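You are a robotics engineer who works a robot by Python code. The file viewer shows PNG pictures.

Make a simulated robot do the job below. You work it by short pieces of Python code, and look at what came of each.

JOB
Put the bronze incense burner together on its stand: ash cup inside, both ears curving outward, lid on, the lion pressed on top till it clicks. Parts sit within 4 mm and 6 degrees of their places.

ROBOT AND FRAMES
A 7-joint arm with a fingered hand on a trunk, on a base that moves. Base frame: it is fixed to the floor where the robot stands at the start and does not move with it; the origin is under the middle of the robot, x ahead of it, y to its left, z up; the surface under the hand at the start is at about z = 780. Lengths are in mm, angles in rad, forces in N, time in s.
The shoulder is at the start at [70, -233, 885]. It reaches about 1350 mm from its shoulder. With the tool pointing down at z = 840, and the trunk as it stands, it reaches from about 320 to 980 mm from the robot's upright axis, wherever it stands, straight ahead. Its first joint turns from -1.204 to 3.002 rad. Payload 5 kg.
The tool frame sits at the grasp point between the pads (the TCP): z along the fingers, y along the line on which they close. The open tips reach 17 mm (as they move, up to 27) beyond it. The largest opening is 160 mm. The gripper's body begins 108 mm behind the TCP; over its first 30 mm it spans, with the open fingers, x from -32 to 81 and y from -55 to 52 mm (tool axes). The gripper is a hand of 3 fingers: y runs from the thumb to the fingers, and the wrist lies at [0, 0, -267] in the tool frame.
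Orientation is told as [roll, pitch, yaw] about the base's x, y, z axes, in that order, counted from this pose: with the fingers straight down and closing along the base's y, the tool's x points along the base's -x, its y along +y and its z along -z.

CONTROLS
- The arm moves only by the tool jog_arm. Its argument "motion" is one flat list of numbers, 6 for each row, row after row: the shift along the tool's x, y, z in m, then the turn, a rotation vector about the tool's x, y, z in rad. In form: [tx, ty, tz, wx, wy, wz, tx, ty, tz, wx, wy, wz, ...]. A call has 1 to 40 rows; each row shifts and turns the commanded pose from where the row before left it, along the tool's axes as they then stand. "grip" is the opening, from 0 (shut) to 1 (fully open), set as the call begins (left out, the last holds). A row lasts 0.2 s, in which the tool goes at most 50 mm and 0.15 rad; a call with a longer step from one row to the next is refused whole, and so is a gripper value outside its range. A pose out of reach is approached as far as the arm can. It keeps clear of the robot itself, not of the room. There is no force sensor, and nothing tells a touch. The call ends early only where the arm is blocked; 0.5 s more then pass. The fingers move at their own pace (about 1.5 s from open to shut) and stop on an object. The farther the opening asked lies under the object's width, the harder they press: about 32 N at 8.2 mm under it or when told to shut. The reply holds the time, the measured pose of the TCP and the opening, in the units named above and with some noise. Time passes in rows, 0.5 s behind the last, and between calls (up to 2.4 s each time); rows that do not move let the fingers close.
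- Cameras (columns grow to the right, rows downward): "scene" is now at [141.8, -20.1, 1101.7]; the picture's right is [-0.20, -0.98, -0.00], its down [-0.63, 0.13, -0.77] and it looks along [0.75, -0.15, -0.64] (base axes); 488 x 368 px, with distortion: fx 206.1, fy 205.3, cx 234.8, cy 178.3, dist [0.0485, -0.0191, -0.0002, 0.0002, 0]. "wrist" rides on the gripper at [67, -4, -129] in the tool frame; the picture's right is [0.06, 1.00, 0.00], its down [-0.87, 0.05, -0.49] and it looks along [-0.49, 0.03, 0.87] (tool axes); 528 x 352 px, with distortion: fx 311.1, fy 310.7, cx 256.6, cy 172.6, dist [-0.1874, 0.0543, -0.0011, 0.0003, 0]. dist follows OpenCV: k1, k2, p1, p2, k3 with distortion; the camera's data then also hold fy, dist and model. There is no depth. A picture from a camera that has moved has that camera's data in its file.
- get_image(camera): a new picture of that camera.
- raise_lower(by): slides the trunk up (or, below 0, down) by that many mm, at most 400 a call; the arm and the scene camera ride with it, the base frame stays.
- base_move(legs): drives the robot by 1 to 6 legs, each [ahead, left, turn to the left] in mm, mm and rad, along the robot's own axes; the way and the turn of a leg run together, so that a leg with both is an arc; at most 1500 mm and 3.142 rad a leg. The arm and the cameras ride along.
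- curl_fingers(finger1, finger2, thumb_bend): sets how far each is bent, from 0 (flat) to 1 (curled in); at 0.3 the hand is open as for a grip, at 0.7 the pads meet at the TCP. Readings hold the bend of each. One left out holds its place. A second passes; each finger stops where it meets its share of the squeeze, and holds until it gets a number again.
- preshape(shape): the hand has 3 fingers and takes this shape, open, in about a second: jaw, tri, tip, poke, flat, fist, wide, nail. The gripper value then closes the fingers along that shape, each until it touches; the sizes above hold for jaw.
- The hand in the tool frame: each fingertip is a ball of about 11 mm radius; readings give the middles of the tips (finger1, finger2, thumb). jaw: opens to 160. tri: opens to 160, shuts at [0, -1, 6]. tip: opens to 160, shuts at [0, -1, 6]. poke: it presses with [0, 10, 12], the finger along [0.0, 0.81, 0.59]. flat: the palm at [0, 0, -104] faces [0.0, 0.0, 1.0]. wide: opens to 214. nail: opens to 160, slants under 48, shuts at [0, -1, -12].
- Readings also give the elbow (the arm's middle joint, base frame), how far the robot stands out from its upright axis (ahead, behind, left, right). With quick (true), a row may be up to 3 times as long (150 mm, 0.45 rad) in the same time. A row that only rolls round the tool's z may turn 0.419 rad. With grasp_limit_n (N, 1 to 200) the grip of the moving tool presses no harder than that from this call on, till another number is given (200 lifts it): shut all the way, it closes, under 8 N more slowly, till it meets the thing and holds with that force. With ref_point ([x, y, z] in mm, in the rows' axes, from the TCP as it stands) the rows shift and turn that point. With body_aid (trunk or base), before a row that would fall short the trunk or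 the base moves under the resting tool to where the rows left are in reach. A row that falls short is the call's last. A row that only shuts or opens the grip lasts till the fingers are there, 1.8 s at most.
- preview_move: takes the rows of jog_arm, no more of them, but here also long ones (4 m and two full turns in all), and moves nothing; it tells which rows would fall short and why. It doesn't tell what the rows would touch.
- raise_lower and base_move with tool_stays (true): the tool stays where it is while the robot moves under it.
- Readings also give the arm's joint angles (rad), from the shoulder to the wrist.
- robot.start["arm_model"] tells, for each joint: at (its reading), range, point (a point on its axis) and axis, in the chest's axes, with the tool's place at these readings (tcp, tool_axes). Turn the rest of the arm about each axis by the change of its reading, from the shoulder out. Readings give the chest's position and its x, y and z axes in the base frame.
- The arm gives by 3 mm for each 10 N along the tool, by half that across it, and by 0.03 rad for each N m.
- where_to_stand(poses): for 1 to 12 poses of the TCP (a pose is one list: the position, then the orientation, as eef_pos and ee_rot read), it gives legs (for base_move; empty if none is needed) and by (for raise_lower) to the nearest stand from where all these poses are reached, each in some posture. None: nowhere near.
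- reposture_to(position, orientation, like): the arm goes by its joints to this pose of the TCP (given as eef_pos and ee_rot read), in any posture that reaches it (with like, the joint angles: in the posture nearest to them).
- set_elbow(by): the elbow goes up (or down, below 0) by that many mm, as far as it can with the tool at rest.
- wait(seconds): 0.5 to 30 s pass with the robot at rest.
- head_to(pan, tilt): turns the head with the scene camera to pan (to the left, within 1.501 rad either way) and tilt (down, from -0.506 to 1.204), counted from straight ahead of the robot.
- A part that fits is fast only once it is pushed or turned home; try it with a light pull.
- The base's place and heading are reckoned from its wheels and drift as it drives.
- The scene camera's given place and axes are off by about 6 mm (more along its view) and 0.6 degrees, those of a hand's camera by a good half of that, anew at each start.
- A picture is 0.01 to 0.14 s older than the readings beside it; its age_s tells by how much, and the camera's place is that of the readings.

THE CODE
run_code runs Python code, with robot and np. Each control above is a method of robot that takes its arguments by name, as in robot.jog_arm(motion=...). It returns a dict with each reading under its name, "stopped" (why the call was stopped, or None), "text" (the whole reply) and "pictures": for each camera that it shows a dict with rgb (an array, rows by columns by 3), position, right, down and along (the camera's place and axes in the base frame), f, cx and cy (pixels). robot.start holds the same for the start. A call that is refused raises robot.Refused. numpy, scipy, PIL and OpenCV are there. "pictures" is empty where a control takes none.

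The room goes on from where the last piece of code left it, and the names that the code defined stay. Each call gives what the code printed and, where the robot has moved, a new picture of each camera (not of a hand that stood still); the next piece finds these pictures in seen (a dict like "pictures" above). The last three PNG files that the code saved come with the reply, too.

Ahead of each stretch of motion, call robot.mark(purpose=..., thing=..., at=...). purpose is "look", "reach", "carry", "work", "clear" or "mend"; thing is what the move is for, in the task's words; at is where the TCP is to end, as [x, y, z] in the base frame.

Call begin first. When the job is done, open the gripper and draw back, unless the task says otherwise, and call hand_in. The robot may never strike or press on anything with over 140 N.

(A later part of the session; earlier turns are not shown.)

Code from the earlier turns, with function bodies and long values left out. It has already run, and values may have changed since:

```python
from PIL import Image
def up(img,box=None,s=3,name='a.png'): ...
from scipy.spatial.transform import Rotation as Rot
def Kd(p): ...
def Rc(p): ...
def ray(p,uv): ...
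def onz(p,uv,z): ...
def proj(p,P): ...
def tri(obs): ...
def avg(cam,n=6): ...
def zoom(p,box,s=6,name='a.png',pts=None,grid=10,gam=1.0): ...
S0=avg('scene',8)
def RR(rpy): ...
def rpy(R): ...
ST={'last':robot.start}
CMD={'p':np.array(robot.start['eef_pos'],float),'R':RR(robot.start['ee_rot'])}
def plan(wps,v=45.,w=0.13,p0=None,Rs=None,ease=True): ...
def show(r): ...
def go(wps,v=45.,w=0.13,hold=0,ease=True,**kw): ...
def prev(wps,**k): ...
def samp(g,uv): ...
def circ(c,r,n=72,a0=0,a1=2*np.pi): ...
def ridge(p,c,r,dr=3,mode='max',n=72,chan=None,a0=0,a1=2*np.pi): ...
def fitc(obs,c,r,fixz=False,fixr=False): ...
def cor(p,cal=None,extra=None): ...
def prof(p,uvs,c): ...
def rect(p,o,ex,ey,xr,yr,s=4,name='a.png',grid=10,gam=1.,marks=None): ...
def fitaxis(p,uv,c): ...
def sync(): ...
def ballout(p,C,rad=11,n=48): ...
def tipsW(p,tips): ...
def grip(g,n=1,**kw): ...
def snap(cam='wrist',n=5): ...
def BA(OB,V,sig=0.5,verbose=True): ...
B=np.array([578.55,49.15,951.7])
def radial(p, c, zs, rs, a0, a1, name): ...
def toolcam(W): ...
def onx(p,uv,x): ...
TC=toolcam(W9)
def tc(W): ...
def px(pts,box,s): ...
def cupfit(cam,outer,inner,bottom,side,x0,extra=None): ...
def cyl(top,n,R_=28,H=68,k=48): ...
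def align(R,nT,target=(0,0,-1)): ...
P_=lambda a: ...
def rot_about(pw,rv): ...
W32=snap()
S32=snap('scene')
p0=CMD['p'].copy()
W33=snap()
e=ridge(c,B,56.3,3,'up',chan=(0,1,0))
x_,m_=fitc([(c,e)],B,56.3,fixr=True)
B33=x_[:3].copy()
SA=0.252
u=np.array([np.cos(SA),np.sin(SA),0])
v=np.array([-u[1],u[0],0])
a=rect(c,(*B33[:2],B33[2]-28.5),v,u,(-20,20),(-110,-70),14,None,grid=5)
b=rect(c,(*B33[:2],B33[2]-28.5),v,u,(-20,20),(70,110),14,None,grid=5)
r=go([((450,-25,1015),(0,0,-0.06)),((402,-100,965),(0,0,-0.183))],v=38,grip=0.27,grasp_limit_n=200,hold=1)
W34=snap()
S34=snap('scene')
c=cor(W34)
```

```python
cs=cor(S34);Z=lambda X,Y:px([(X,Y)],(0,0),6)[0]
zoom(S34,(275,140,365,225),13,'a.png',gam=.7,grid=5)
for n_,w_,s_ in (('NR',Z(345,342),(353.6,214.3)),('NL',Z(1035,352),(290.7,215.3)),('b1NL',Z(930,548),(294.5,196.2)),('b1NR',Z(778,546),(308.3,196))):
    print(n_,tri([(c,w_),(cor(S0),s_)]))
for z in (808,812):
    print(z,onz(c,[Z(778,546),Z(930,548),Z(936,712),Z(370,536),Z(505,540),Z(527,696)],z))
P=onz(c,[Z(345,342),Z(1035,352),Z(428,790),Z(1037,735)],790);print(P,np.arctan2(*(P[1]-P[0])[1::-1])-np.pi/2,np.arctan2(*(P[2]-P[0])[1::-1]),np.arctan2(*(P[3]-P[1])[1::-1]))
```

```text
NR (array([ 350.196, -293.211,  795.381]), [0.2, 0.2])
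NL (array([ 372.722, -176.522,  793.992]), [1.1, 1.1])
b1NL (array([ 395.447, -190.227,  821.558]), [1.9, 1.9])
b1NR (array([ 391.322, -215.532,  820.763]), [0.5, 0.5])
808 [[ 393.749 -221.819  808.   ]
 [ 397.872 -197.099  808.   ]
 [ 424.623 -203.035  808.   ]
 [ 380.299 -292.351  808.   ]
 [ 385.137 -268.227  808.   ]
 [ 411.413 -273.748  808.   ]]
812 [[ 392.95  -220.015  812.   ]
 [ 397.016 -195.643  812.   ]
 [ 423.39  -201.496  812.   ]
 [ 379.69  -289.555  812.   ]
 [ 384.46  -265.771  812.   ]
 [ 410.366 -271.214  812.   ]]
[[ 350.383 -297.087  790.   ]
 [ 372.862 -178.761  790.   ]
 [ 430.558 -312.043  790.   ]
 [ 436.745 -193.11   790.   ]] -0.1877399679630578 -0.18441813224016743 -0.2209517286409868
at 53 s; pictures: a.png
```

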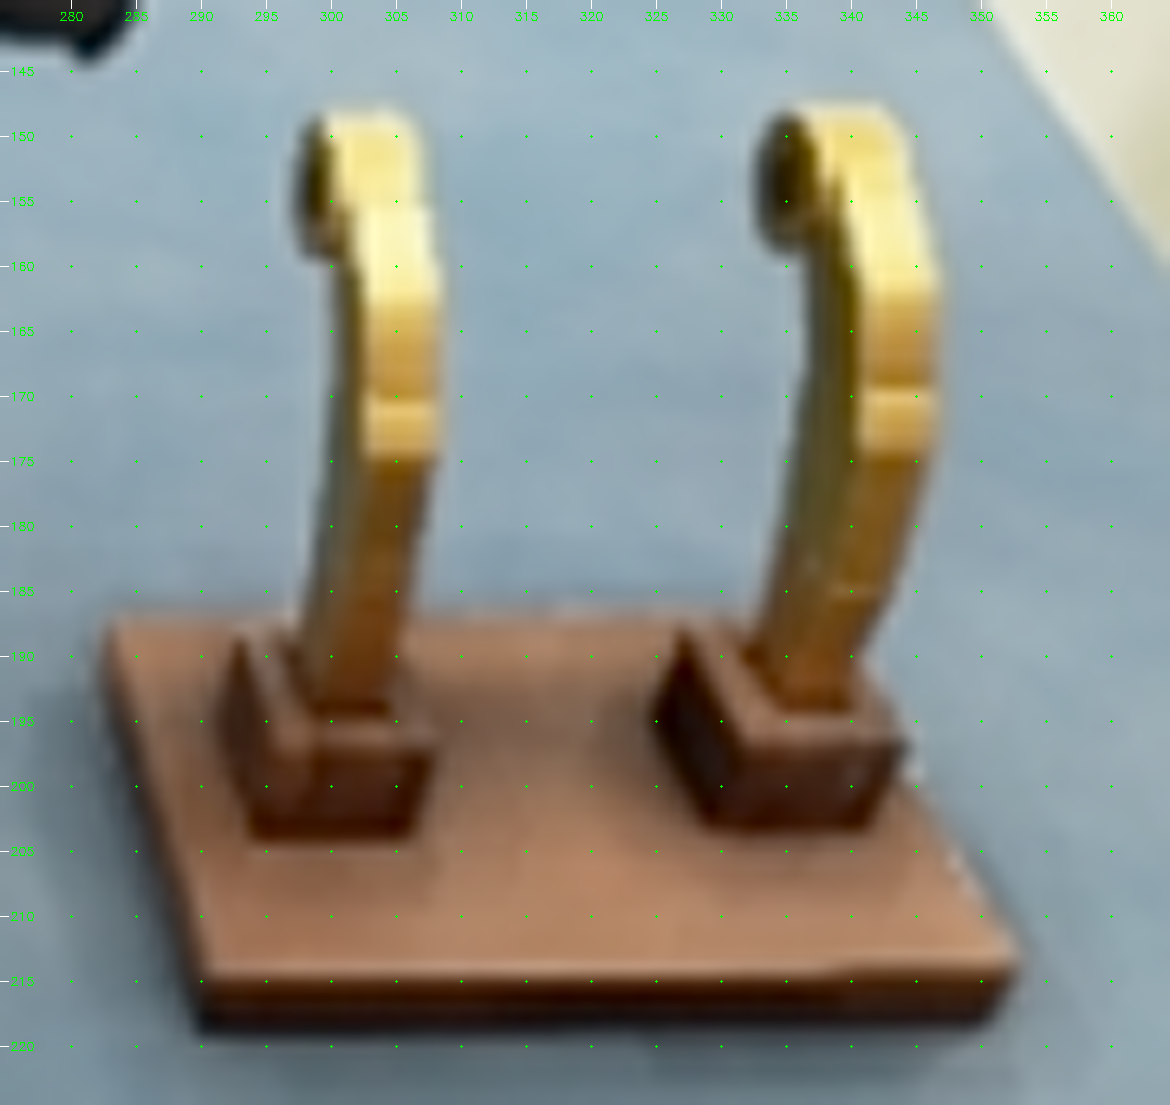

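```python
Zs=lambda X,Y:px([(X,Y)],(275,140),13)[0]
for n_,w_,s_ in (('NR',Z(345,342),Zs(1018,960)),('NL',Z(1035,352),Zs(205,975)),('b1NL',Z(930,548),Zs(272,752)),('b1NR',Z(778,546),Zs(437,748)),('b2NL',Z(505,540),Zs(752,745)),('b2NR',Z(370,536),Zs(908,740)),('b2FL',Z(527,696),Zs(682,628)),('b1FL',Z(936,712),Zs(240,635)),('b1base',Z(964,516),Zs(250,840)),('b2base',Z(562,504),Zs(707,830)),('e2kink',Z(262,852),Zs(858,455)),('e2kinkR',Z(198,850),Zs(930,455))):
    print(n_,tri([(c,w_),(cs,s_)]))
RA=-0.186;ur=np.array([np.cos(RA),np.sin(RA),0]);vr=np.array([-ur[1],ur[0],0])
for z in (816,):
    P=onz(c,[Z(778,546),Z(930,548),Z(936,712),Z(370,536),Z(505,540),Z(527,696)],z);print(np.c_[P@ur,P@vr])
    E1=np.array((P[0]+P[2])/2);E2=np.array((P[3]+P[5])/2);print(E1,E2,np.linalg.norm(E1-E2))
o=E2+5*vr;o[2]=816
a=rect(c,o,ur,(0,0,-1),(-45,60),(-100,25),6,None,gam=.7)
b=rect(cs,o,ur,(0,0,-1),(-45,60),(-100,25),6,None,gam=.7)
Image.fromarray(np.hstack([a,b])).save('a.png')
```

```text
NR (array([ 350.128, -292.412,  796.646]), [0.2, 0.2])
NL (array([ 372.521, -176.493,  795.003]), [0.9, 0.9])
b1NL (array([ 396.581, -193.999,  814.776]), [0.6, 0.6])
b1NR (array([ 392.529, -218.529,  814.507]), [0.3, 0.3])
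b2NL (array([ 384.149, -264.998,  813.61 ]), [0.2, 0.2])
b2NR (array([ 379.249, -287.383,  814.979]), [0.1, 0.1])
b2FL (array([ 409.911, -269.356,  814.027]), [0.5, 0.5])
b1FL (array([ 422.87 , -200.356,  813.975]), [0.4, 0.4])
b1base (array([ 396.414, -194.055,  795.302]), [0.7, 0.7])
b2base (array([ 382.962, -262.556,  796.634]), [0.2, 0.2])
e2kink (array([ 421.563, -304.926,  837.583]), [5.8, 5.8])
e2kinkR (array([ 419.338, -316.138,  837.8  ]), [6.1, 6.1])
[[ 425.741 -141.928]
 [ 425.237 -117.577]
 [ 451.853 -118.438]
 [ 425.572 -211.71 ]
 [ 425.857 -187.8  ]
 [ 451.945 -188.351]]
[ 407.154 -209.084  816.   ] [ 394.199 -277.72   816.   ] 69.84769629130402
at 53 s; pictures: a.png
```

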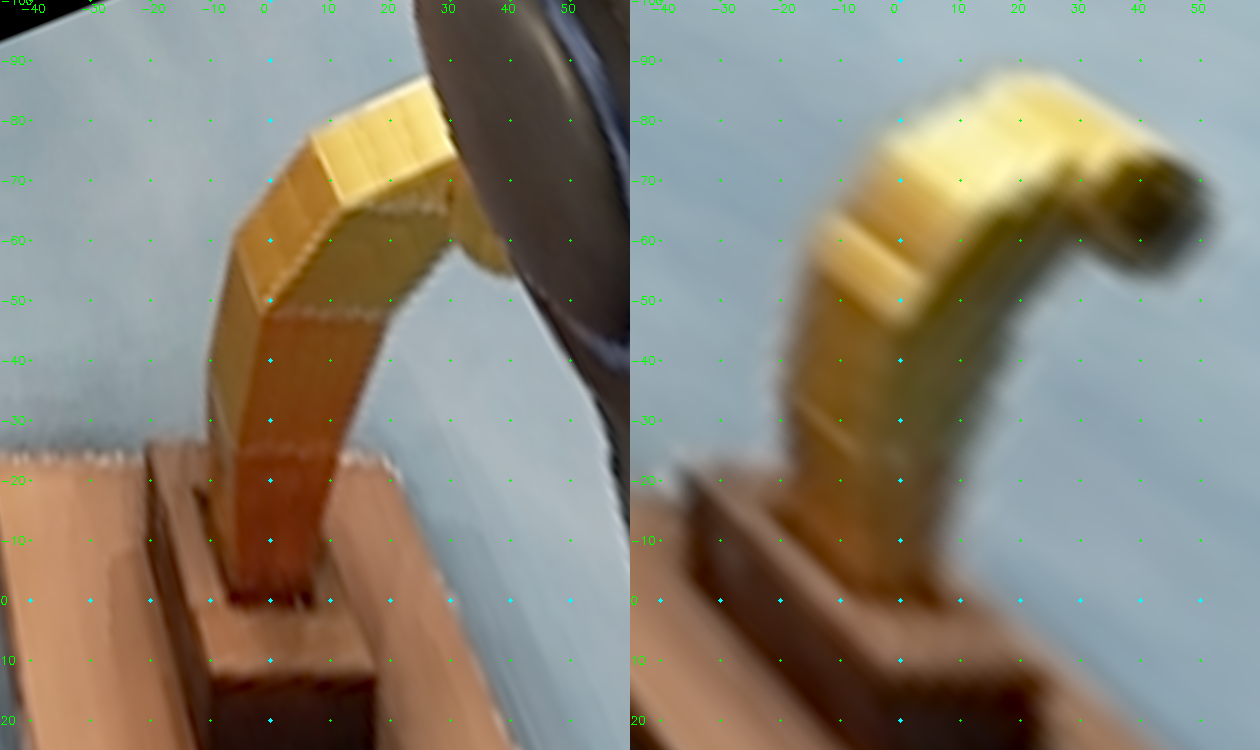

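```python
P=onz(c,[Z(778,546),Z(930,548),Z(936,712),Z(370,536),Z(505,540),Z(527,696)],814.4)
E1=(P[0]+P[2])/2;E2=(P[3]+P[5])/2;print(E1,E2)
g1=E1+25*ur;g1[2]=881.5
robot.mark(purpose='reach',thing='first ear',at=[float(x) for x in g1])
r=go([(g1+(-6,25,52),(0,0,RA)),(g1+(0,0,34),None)],v=32,grip=0.24,hold=1)
W35=snap();S35=snap('scene');c=cor(W35)
zoom(W35,(100,30,360,200),5,'a.png',gam=.8,grid=20)
a=rect(c,(*E1[:2],814.4),vr,ur,(-25,25),(-30,30),10,None,gam=.6,grid=5)
b=rect(c,(*E1[:2],887),vr,ur,(-25,25),(-5,55),10,None,gam=.9,grid=5)
Image.fromarray(np.hstack([a,b])).save('b.png')
o=E2+5*vr;o[2]=816
_=rect(c,o,ur,(0,0,-1),(-45,60),(-100,25),7,'c.png',gam=.7)
```

```text
[ 407.561 -209.753  814.4  ] [ 394.531 -278.786  814.4  ]
t 55.0 stop None pos [429.6, -212.5, 917.2] rot [0.001, -0.003, -0.187] w 38.2 bend [0.61, 0.61, 0.6] 
 tips [[14.6, 28.1, 7.1], [-14.3, 29.3, 5.8], [0.1, -30.7, 5.7]] 
 q [2.759, 0.803, -1.937, 2.377, -1.367, 0.92, 1.702] elbow [235.0, -615.7, 1264.8] trunk [-275.0, 665.0] base [-4.7, -1.0, 0.002]
 err [-2.529  1.876  1.7  ] [ 0.    -0.003 -0.001]
at 55 s; pictures: scene, wrist, a.png, b.png, c.png
```

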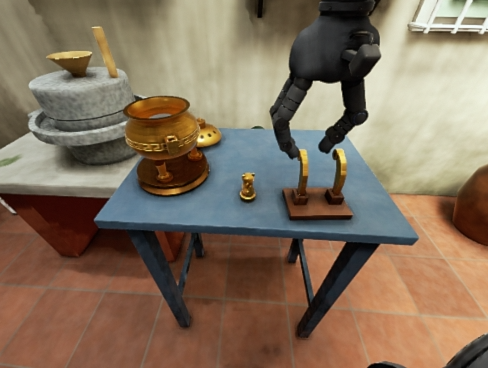

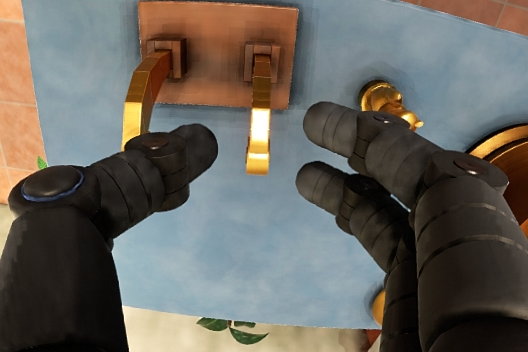

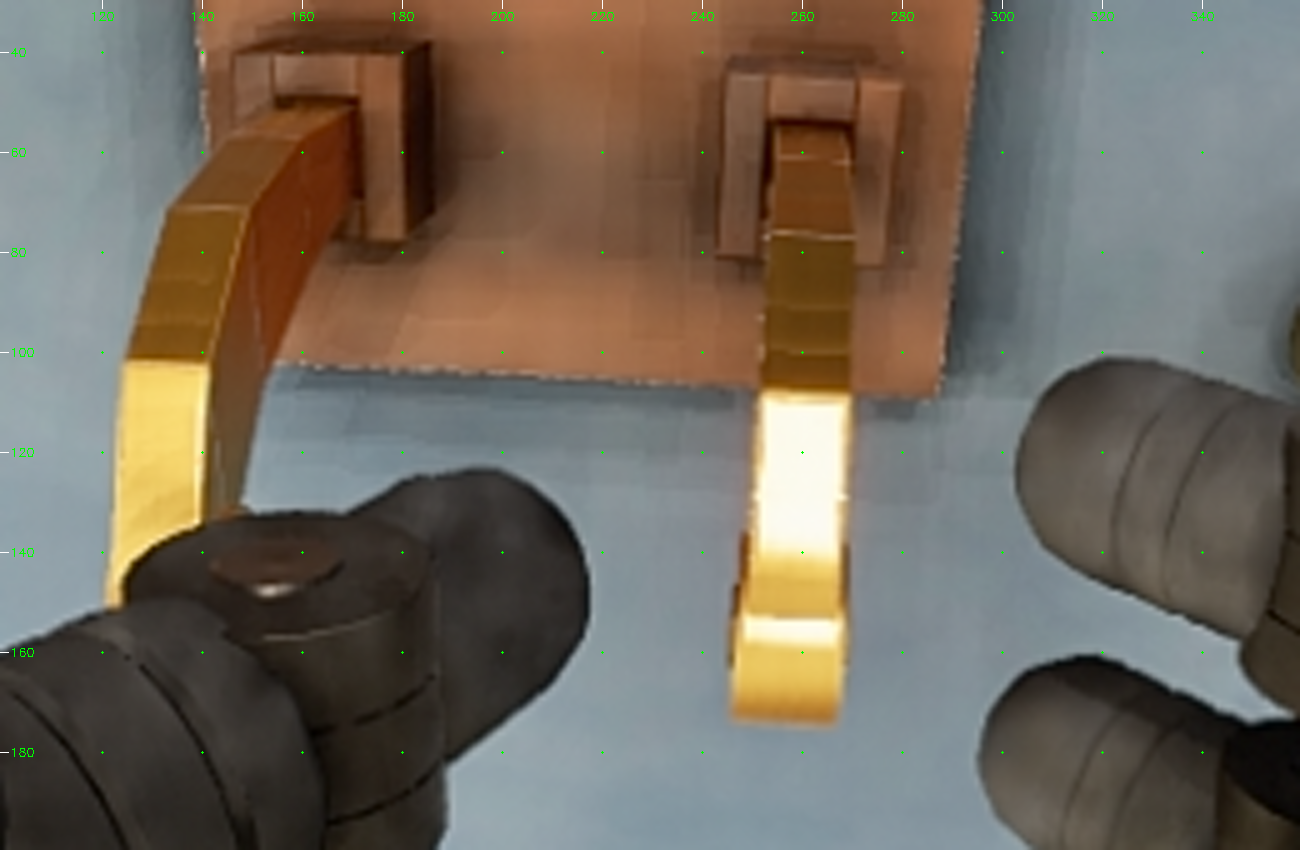

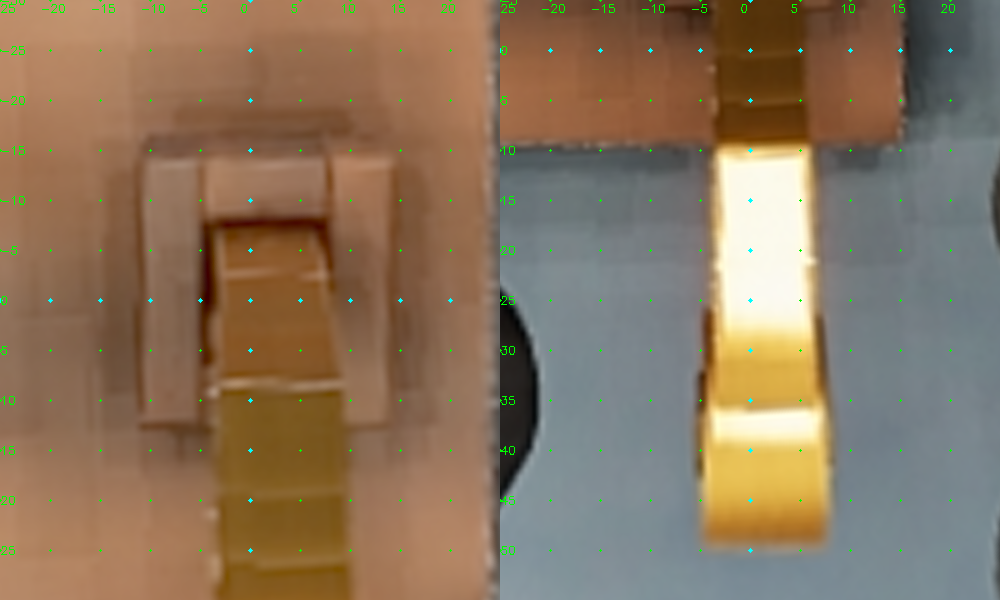

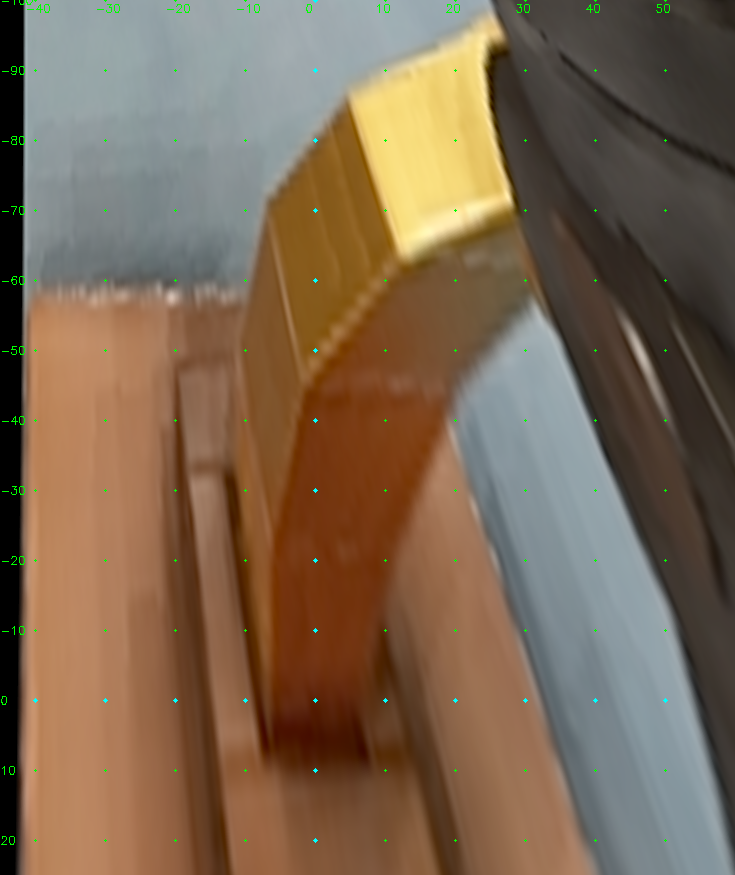

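```python
Z5=lambda X,Y:px([(X,Y)],(100,30),5)[0]
c34=cor(W34)
for n_,a_,b_ in (('K0l',Z(335,628),Z5(243,137)),('K0r',Z(388,628),Z5(300,140)),('K1l',Z(248,715),Z5(168,210)),('K1r',Z(305,712),Z5(250,207)),('K2l',Z(198,850),Z5(124,363)),('K2r',Z(262,852),Z5(210,363)),('b2NL',Z(505,540),Z5(407,56)),('b2FL',Z(527,696),Z5(404,241))):
    X,e_=tri([(c34,a_),(c,b_)]);d=X-E2;print(n_,np.array([d@ur,d@vr,d[2]]),e_)
robot.mark(purpose='reach',thing='first ear',at=[float(x) for x in g1])
r=go([(CMD['p']+1.5*ur+(0,0,-35.2),None)],v=16,hold=1)
W36=snap();c=cor(W36)
zoom(W36,(180,30,360,220),6,'a.png',gam=.8,grid=20,pts=np.vstack([ballout(c,C) for C in tipsW(W36,W36['tips'])]))
d=W36['eef']-E1;print(d@ur,d@vr,d[2])
```

```text
K0l [-7.336 -1.007 29.492] [0.2, 0.2]
K0r [-6.406  5.449 25.853] [0.1, 0.1]
K1l [-1.784 -3.489 50.51 ] [0.3, 0.3]
K1r [-2.806  6.869 51.788] [0.1, 0.1]
K2l [11.74  -4.029 66.873] [0.1, 0.1]
K2r [11.534  6.013 66.791] [0.2, 0.2]
b2NL [-14.793  15.374   5.585] [0.3, 0.3]
b2FL [11.798 13.703  3.496] [0.2, 0.2]
t 56.2 stop None pos [432.8, -211.2, 881.9] rot [0.001, -0.003, -0.187] w 38.2 bend [0.61, 0.61, 0.6] 
 tips [[14.6, 28.1, 7.1], [-14.3, 29.3, 5.8], [0.1, -30.7, 5.7]] 
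 q [2.714, 0.815, -1.944, 2.424, -1.325, 0.86, 1.754] elbow [251.9, -617.8, 1251.9] trunk [-275.0, 665.0] base [-4.7, -1.0, 0.002]
 err [-0.803  3.453  1.6  ] [ 0.    -0.003 -0.001]
25.071812052867088 3.245155932846912 67.5
at 56 s; pictures: scene, wrist, a.png
```

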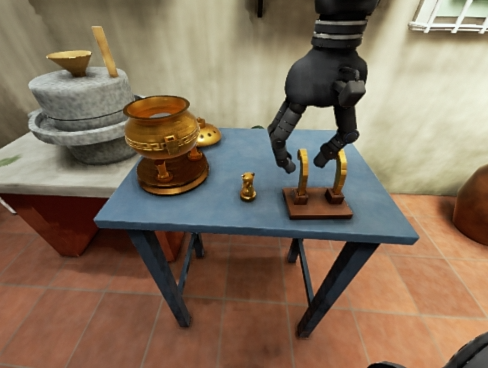

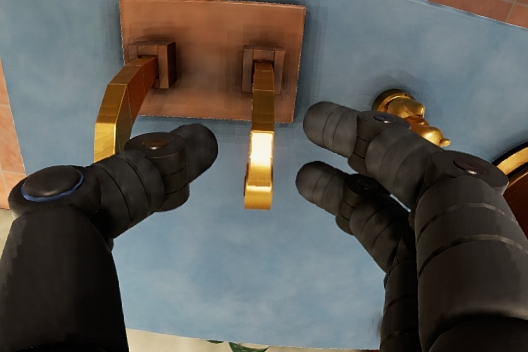

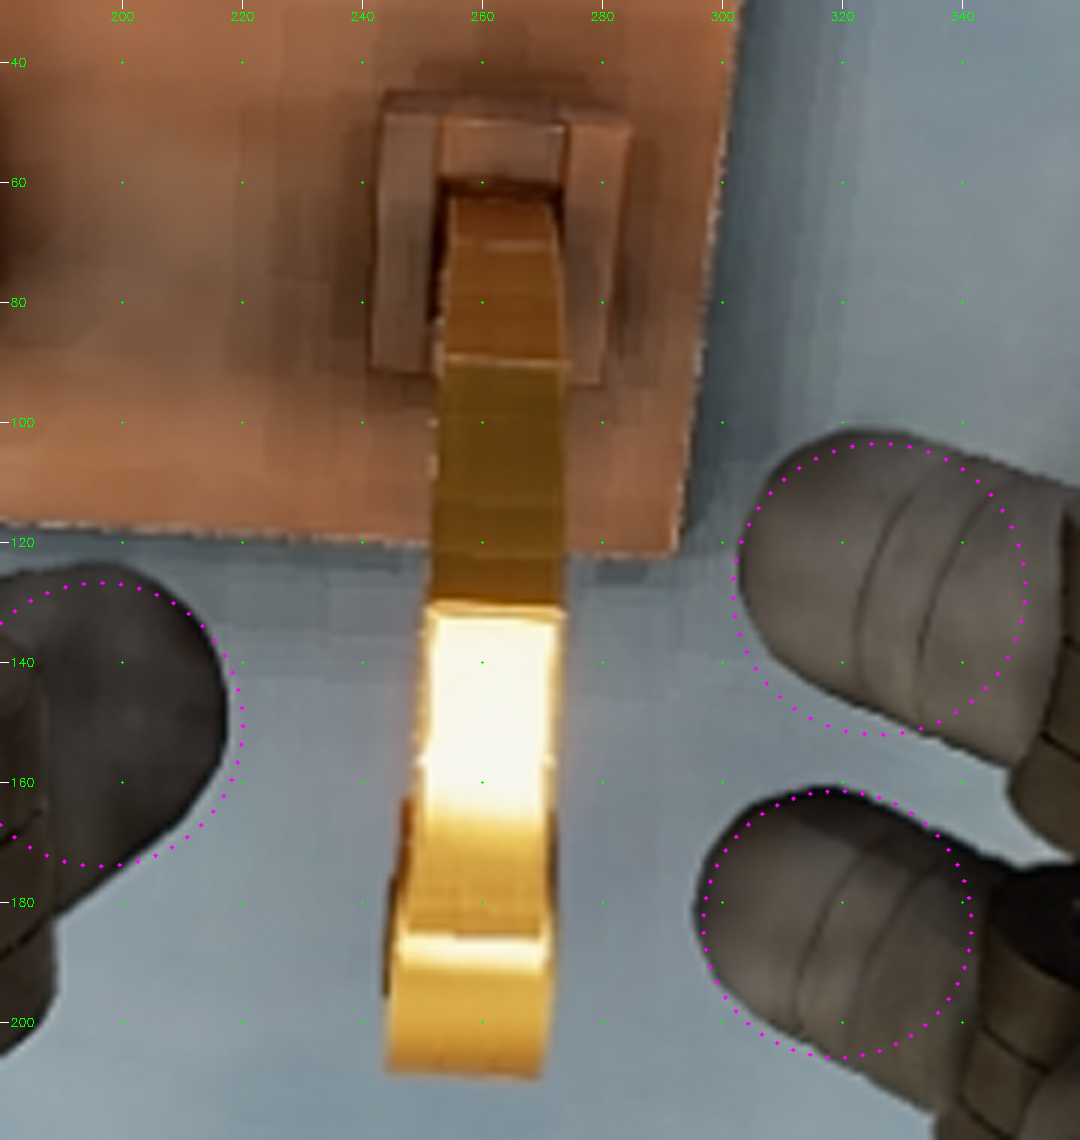

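```python
r=grip(0.0,grasp_limit_n=16)
W37=snap();c=cor(W37)
zoom(W37,(180,30,360,220),6,'a.png',gam=.8,grid=20,pts=np.vstack([ballout(c,C) for C in tipsW(W37,W37['tips'])]))
```

```text
t 57.9 stop None pos [432.8, -211.2, 881.7] rot [0.001, -0.003, -0.187] w 6.2 bend [0.69, 0.69, 0.68] 
 tips [[15.3, 11.1, 7.0], [-14.6, 13.0, 5.4], [0.1, -14.8, 4.6]] 
 q [2.714, 0.817, -1.944, 2.424, -1.323, 0.859, 1.756] elbow [250.3, -621.1, 1253.1] trunk [-275.0, 665.0] base [-4.7, -1.0, 0.002]
at 58 s; pictures: scene, wrist, a.png
```

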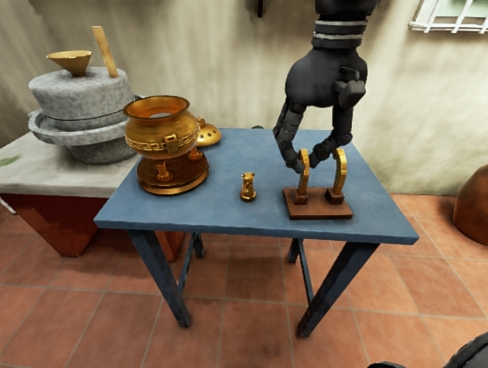

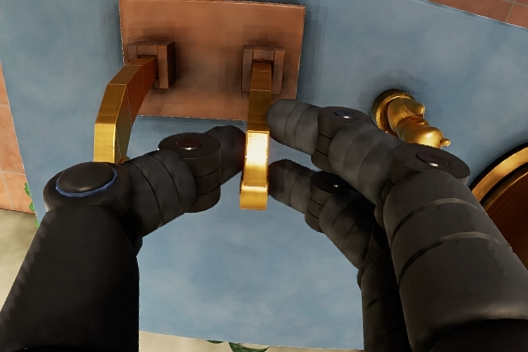

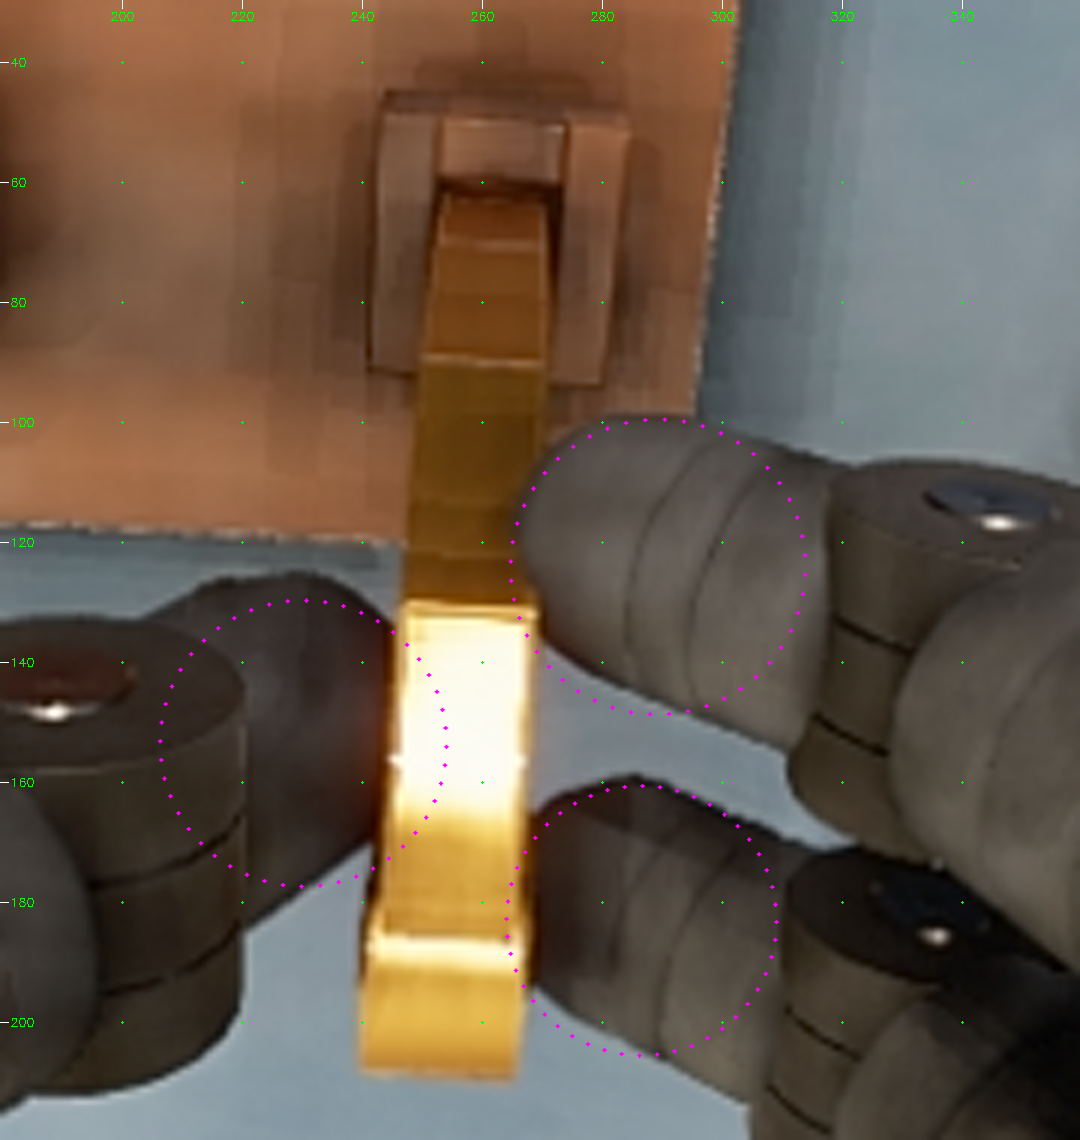

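```python
robot.mark(purpose='carry',thing='first ear',at=[433,-211,925])
r=go([(CMD['p']+1.0*vr+(0,0,12),None),(CMD['p']+1.0*vr+(0,0,48),None)],v=12,hold=1)
W38=snap();S38=snap('scene');c=cor(W38)
zoom(W38,(200,30,330,220),7,'a.png',gam=.8,grid=10)
zoom(S38,(280,110,350,215),12,'b.png',gam=.7,grid=5)
R=RR(S38['rot'])
_=rect(cor(S38),S38['eef']+R@np.array([0,3.5,0]),-R[:,0],R[:,2],(-60,50),(-30,120),7,'c.png',gam=.7)
```

```text
t 59.4 stop None pos [435.1, -213.4, 929.8] rot [0.003, -0.005, -0.187] w 6.2 bend [0.69, 0.69, 0.68] 
 tips [[15.3, 11.1, 7.0], [-14.6, 13.0, 5.4], [0.5, -15.1, 3.7]] 
 q [2.78, 0.794, -1.946, 2.351, -1.384, 0.939, 1.672] elbow [229.8, -608.2, 1270.5] trunk [-275.0, 665.0] base [-4.7, -1.0, 0.002]
 err [1.312 0.271 1.5  ] [ 0.002 -0.005 -0.001]
at 59 s; pictures: scene, wrist, a.png, b.png, c.png
```

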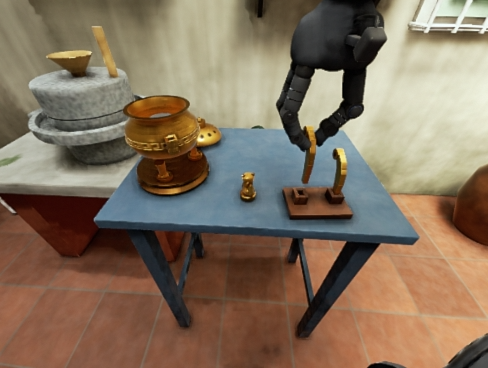

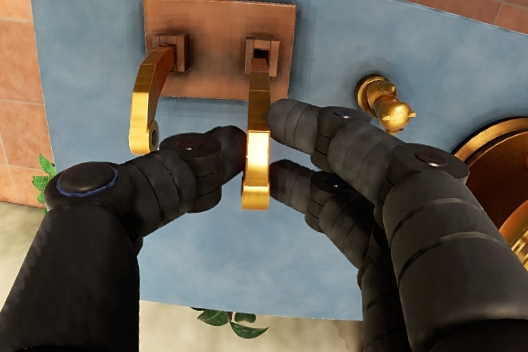

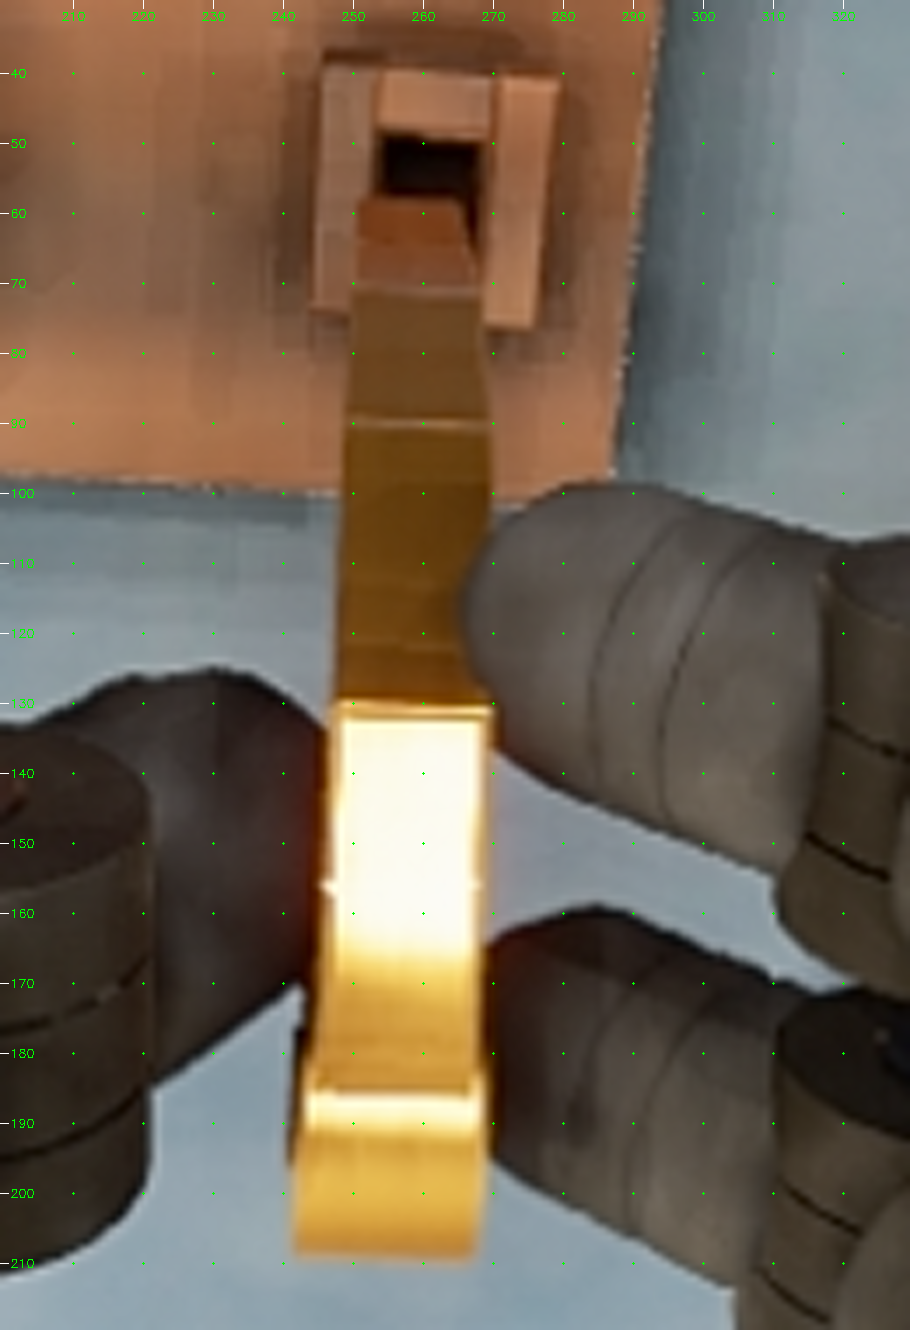

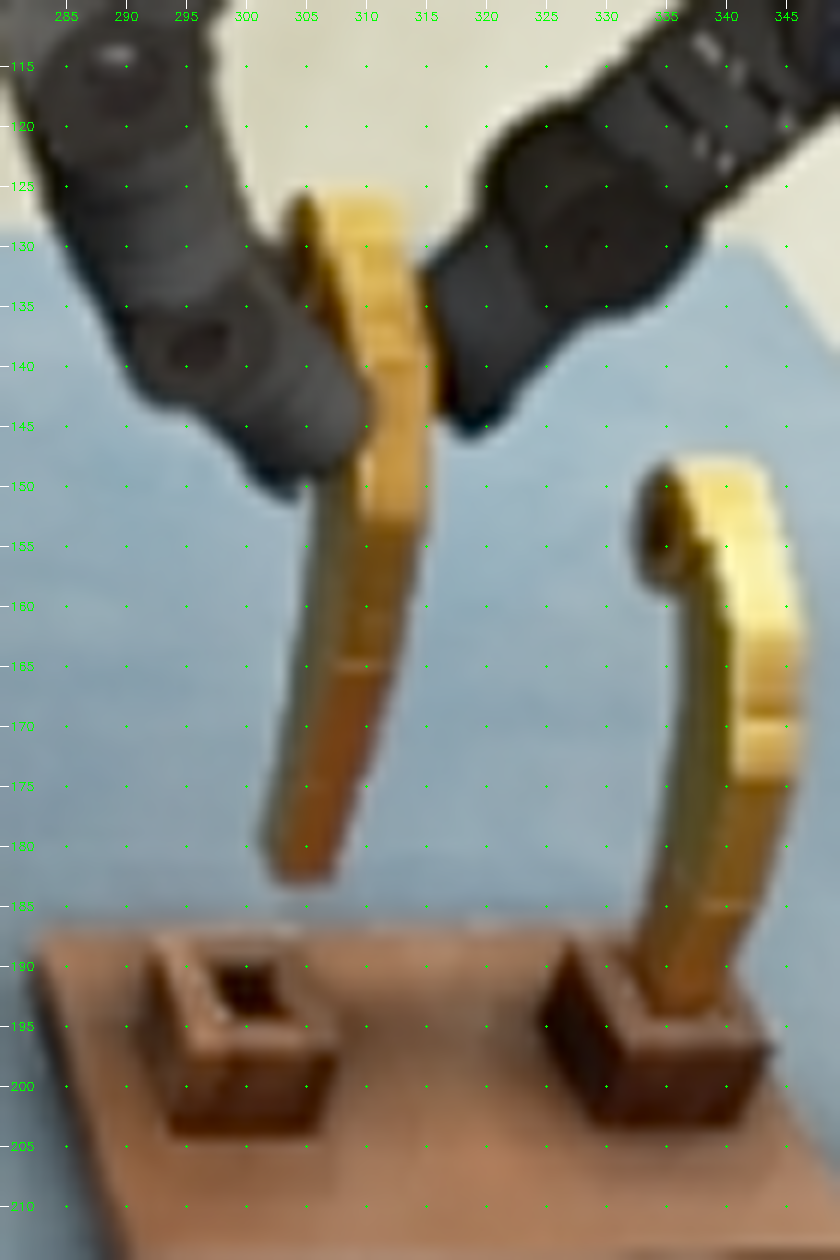

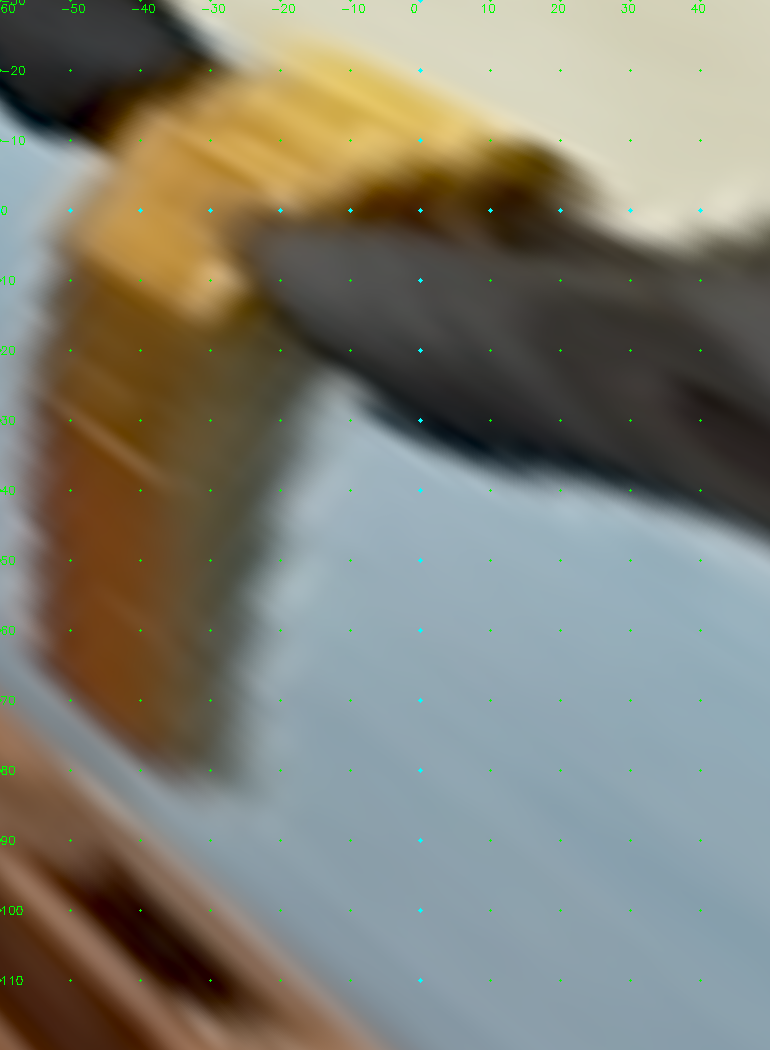

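```python
def totool(cam,W):
    R=RR(W['rot']);Rt=Rot.from_rotvec([-0.4143,-0.3865,1.4722]).as_matrix()
    # tool pose from the wrist camera's own data
    R=Rc(W)@Rt.T;p=np.array(W['position'])-R@np.array([65.4,-4.4,-128.8])
    q=dict(cam);q['position']=R.T@(cam['position']-p)
    for k in('right','down','along'): q[k]=R.T@cam[k]
    return q,p,R
st,pT,RT=totool(cor(S38),W38);print(pT,rpy(RT))
Zw=lambda X,Y:px([(X,Y)],(200,30),7)[0];Zs=lambda X,Y:px([(X,Y)],(280,110),12)[0]
F={}
for n_,a_,b_ in (('tip',Zw(409.5,199.5),Zs(304,884)),('K0',Zw(417.5,292.5),Zs(363.5,664)),('K1',Zw(417,423),Zs(395,516)),('K2',Zw(414,706),Zs(402,362)),('blkNL',Zw(557,80),Zs(190,1052)),('blkNR',Zw(322,66),Zs(337,1050)),('blkFL',Zw(532,328),Zs(152,938))):
    F[n_],e_=tri([(TC,a_),(st,b_)]);print(n_,F[n_],e_,pT+RT@F[n_])
for n_,l_,r_ in (('tip',Zw(359,199),Zw(460,200)),('K0',Zw(354,291),Zw(481,294)),('K1',Zw(345,421),Zw(489,425)),('K2',Zw(335,704),Zw(493,708))):
    P=onz(TC,[l_,r_],F[n_][2]);print(n_,P.mean(0),np.linalg.norm(P[1]-P[0]))
print(onz(TC,[Zw(293,1255),Zw(478,1262)],-3))
o=E2+6*vr;o[2]=814.4
_=rect(c,o,ur,(0,0,-1),(-45,60),(-100,25),7,'c.png',gam=.7)
```

```text
[ 432.797 -213.303  929.471] [-0.001 -0.001 -0.187]
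tip [29.852 -2.552 85.6  ] [0.0, 0.0] [ 403.071 -210.371  843.84 ]
K0 [29.586 -2.21  41.945] [0.1, 0.1] [ 403.355 -210.028  887.494]
K1 [25.525 -2.348 18.388] [0.3, 0.3] [ 407.298 -210.888  911.056]
K2 [12.678 -2.334  0.29 ] [0.9, 0.9] [ 419.907 -213.239  929.169]
blkNL [ 39.037  12.622 114.263] [0.1, 0.1] [ 396.895 -193.79   815.149]
blkNR [ 38.663 -11.918 114.856] [0.3, 0.3] [ 392.7   -217.973  814.583]
blkFL [ 12.38   12.522 113.456] [0.4, 0.4] [ 423.067 -198.844  815.987]
tip [29.849 -2.534 85.6  ] 9.535578408719358
K0 [29.562 -2.154 41.945] 9.674442237340157
K1 [25.394 -2.119 18.388] 9.660637103819536
K2 [12.149 -1.566  0.29 ] 9.825090739984319
[[-27.906  -7.348  -3.   ]
 [-27.69    5.588  -3.   ]]
at 59 s; pictures: c.png
```

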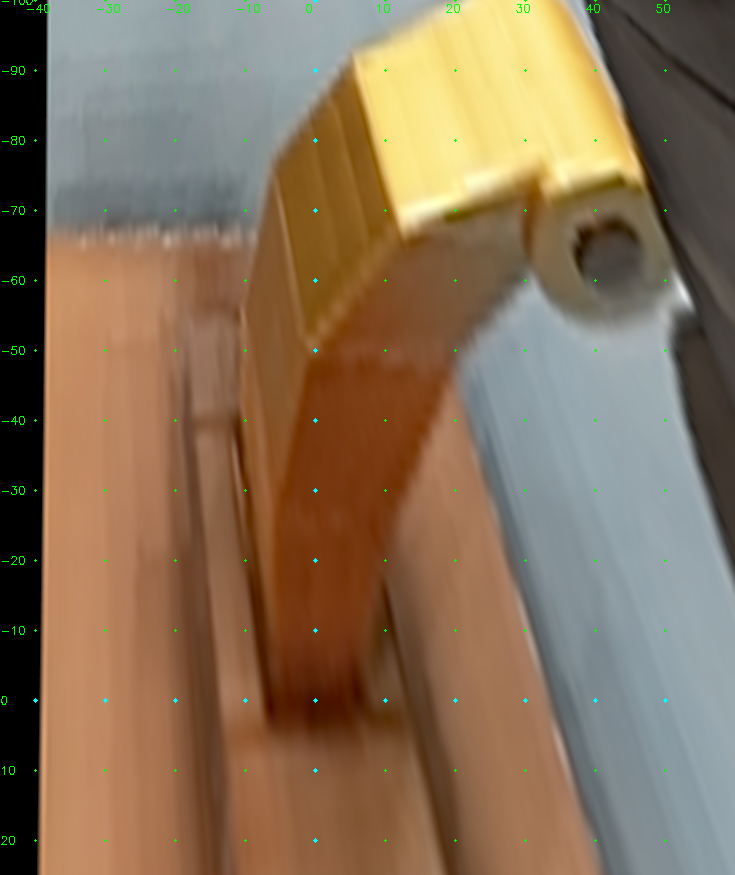

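```python
SA=0.2475;u=np.array([np.cos(SA),np.sin(SA),0]);v=np.array([-u[1],u[0],0])
B=np.array([578.8,49.3,951.5]);SF=B+90*u;SF[2]=923;SN=B-90*u;SN[2]=923
tT=np.array([24.05,-2.5,85.6]);tn=np.array([0.003,-0.006,1.]);tn/=np.linalg.norm(tn)
Re=align(RR((0,0,SA)),tn);pe=SF-Re@tT;print(rpy(Re),pe)
robot.mark(purpose='carry',thing='first ear',at=[float(x) for x in pe+(0,0,12)])
r=go([((470,-195,975),(0,0,-0.13)),((610,-95,1025),(0,0,0.08)),((692,10,1035),Re),(pe+(0,-8,22),None),(pe+(0,0,13),None)],v=36,hold=1)
W39=snap();S39=snap('scene');c=cor(W39)
zoom(W39,(215,20,305,110),12,'a.png',gam=.8,grid=5)
a=rect(c,SF,v,u,(-20,20),(-22,22),16,'b.png',grid=5)
zoom(S39,(140,45,210,125),12,'c.png',gam=.7,grid=5)
```

```text
[ 0.006 -0.003  0.247] [ 688.639   79.103 1008.685]
t 62.6 stop None pos [687.5, 79.4, 1022.2] rot [0.0, -0.003, 0.247] w 6.2 bend [0.69, 0.69, 0.68] 
 tips [[15.3, 11.1, 7.0], [-14.6, 13.0, 5.4], [0.5, -15.1, 3.7]] 
 q [2.635, 0.079, -2.14, 1.513, -1.239, 1.075, 1.052] elbow [360.4, -247.2, 1368.2] trunk [-275.0, 665.0] base [-4.7, -1.0, 0.002]
 err [-1.139  0.297  0.515] [-0.006 -0.001 -0.001]
at 63 s; pictures: scene, wrist, a.png, b.png, c.png
```

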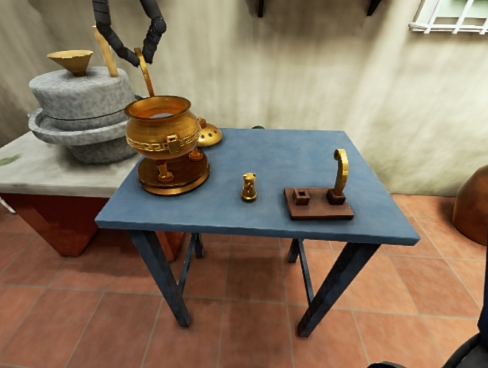

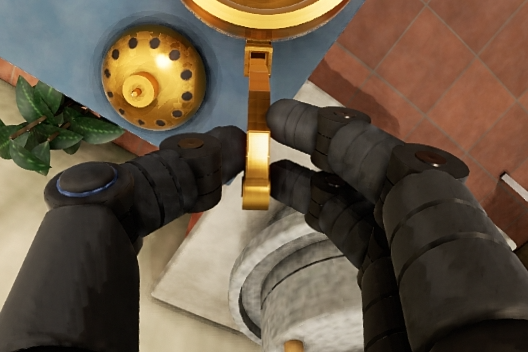

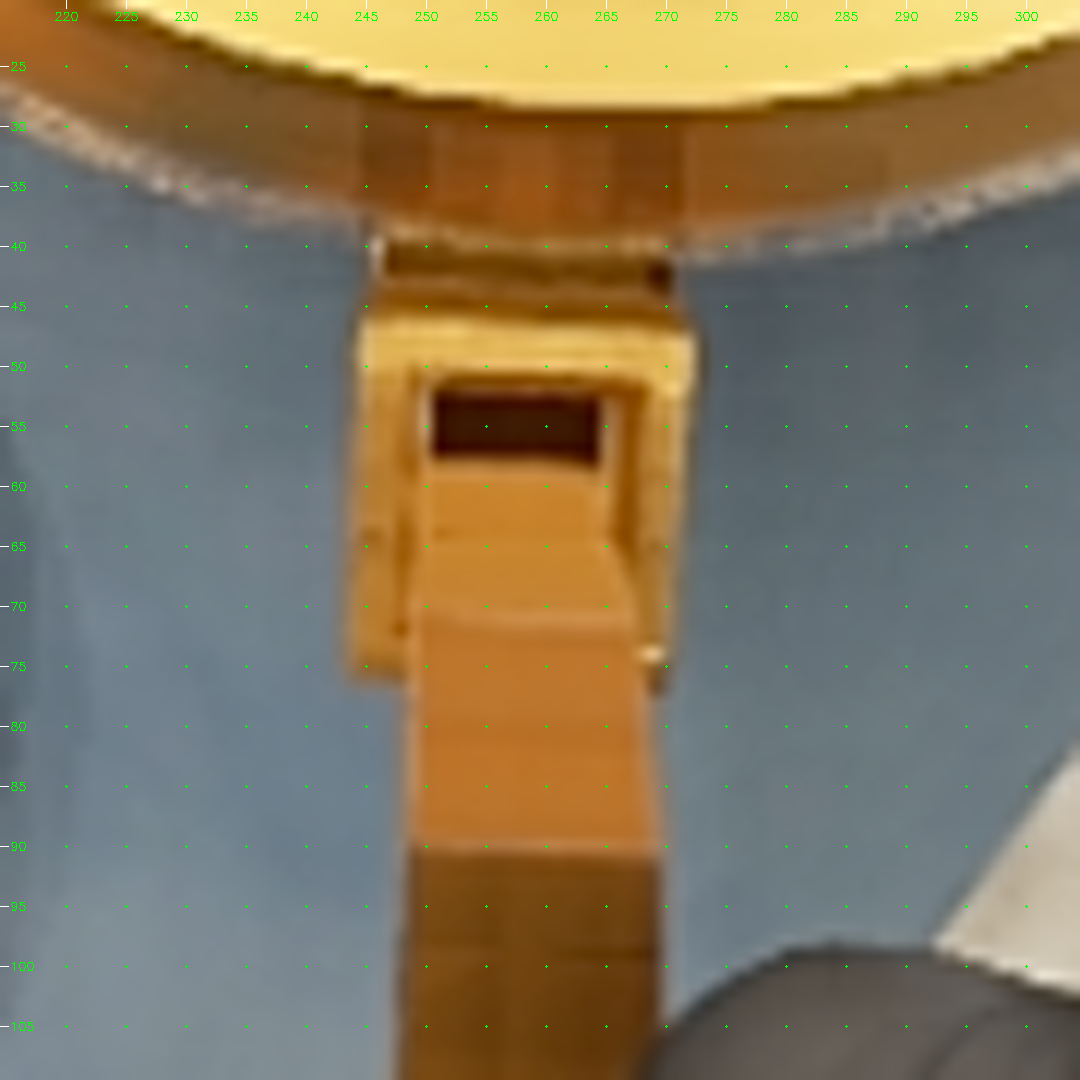

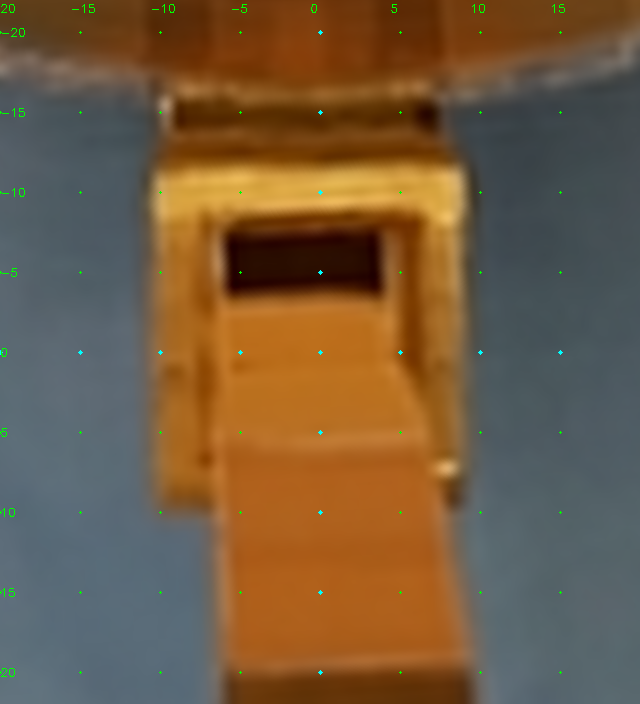

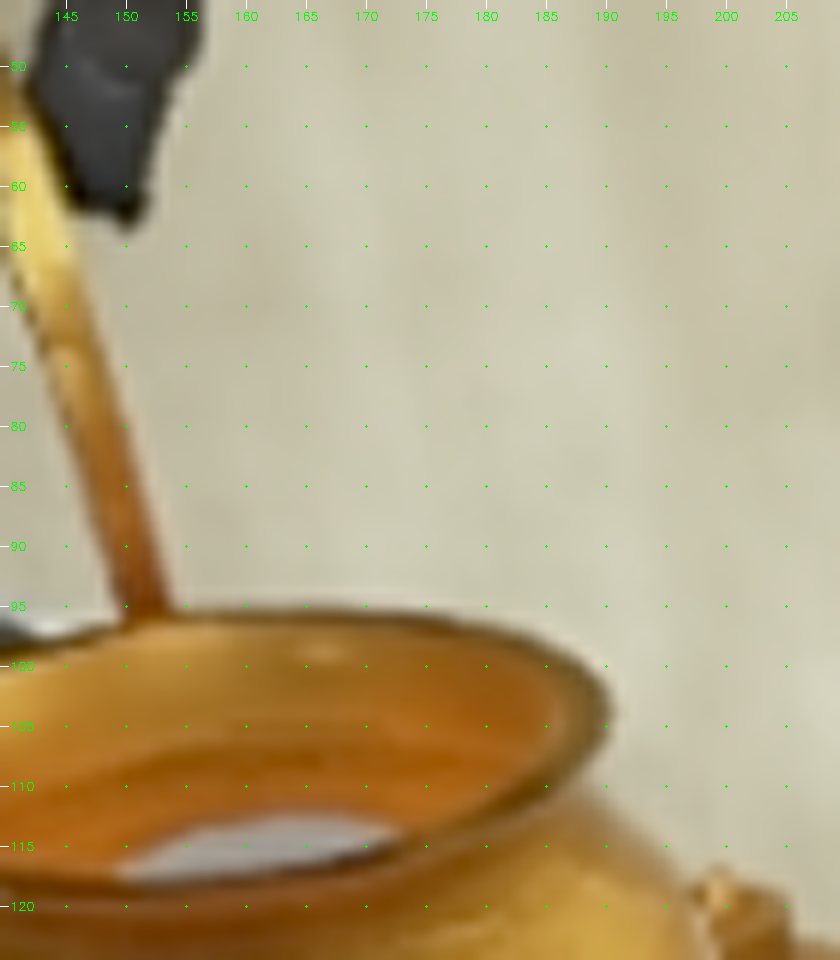

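```python
robot.mark(purpose='carry',thing='first ear',at=[float(x) for x in pe+(0,0,-19)])
r=go([(CMD['p']-0.8*u+0.5*v+(0,0,-12),None)],v=5,hold=1)
def tipcheck(W,S,uu,vv,tip_uv,name='b.png'):
    c=cor(W);_,p,R=totool(c,W);t=p+R@onz(TC,tip_uv,tT[2]);d=t-S;print('tip convex edge u,v,z',d@uu,d@vv,d[2])
    rect(c,S,vv,uu,(-20,20),(-22,22),16,name,grid=5)
W40=snap();tipcheck(W40,SF,u,v,(257.6,58.1))
zoom(W40,(215,20,305,110),12,'a.png',gam=.8,grid=5)
```

```text
t 63.6 stop None pos [687.8, 79.6, 1012.4] rot [0.004, -0.003, 0.246] w 6.2 bend [0.69, 0.69, 0.68] 
 tips [[15.3, 11.1, 7.0], [-14.6, 13.0, 5.4], [0.5, -15.1, 3.7]] 
 q [2.62, 0.093, -2.122, 1.534, -1.232, 1.049, 1.079] elbow [366.3, -251.9, 1364.3] trunk [-275.0, 665.0] base [-4.7, -1.0, 0.002]
 err [0.059 0.208 2.715] [-0.002 -0.    -0.001]
tip convex edge u,v,z -6.9595856080766305 1.1335494960511672 3.1954650048406847
at 64 s; pictures: scene, wrist, b.png, a.png
```

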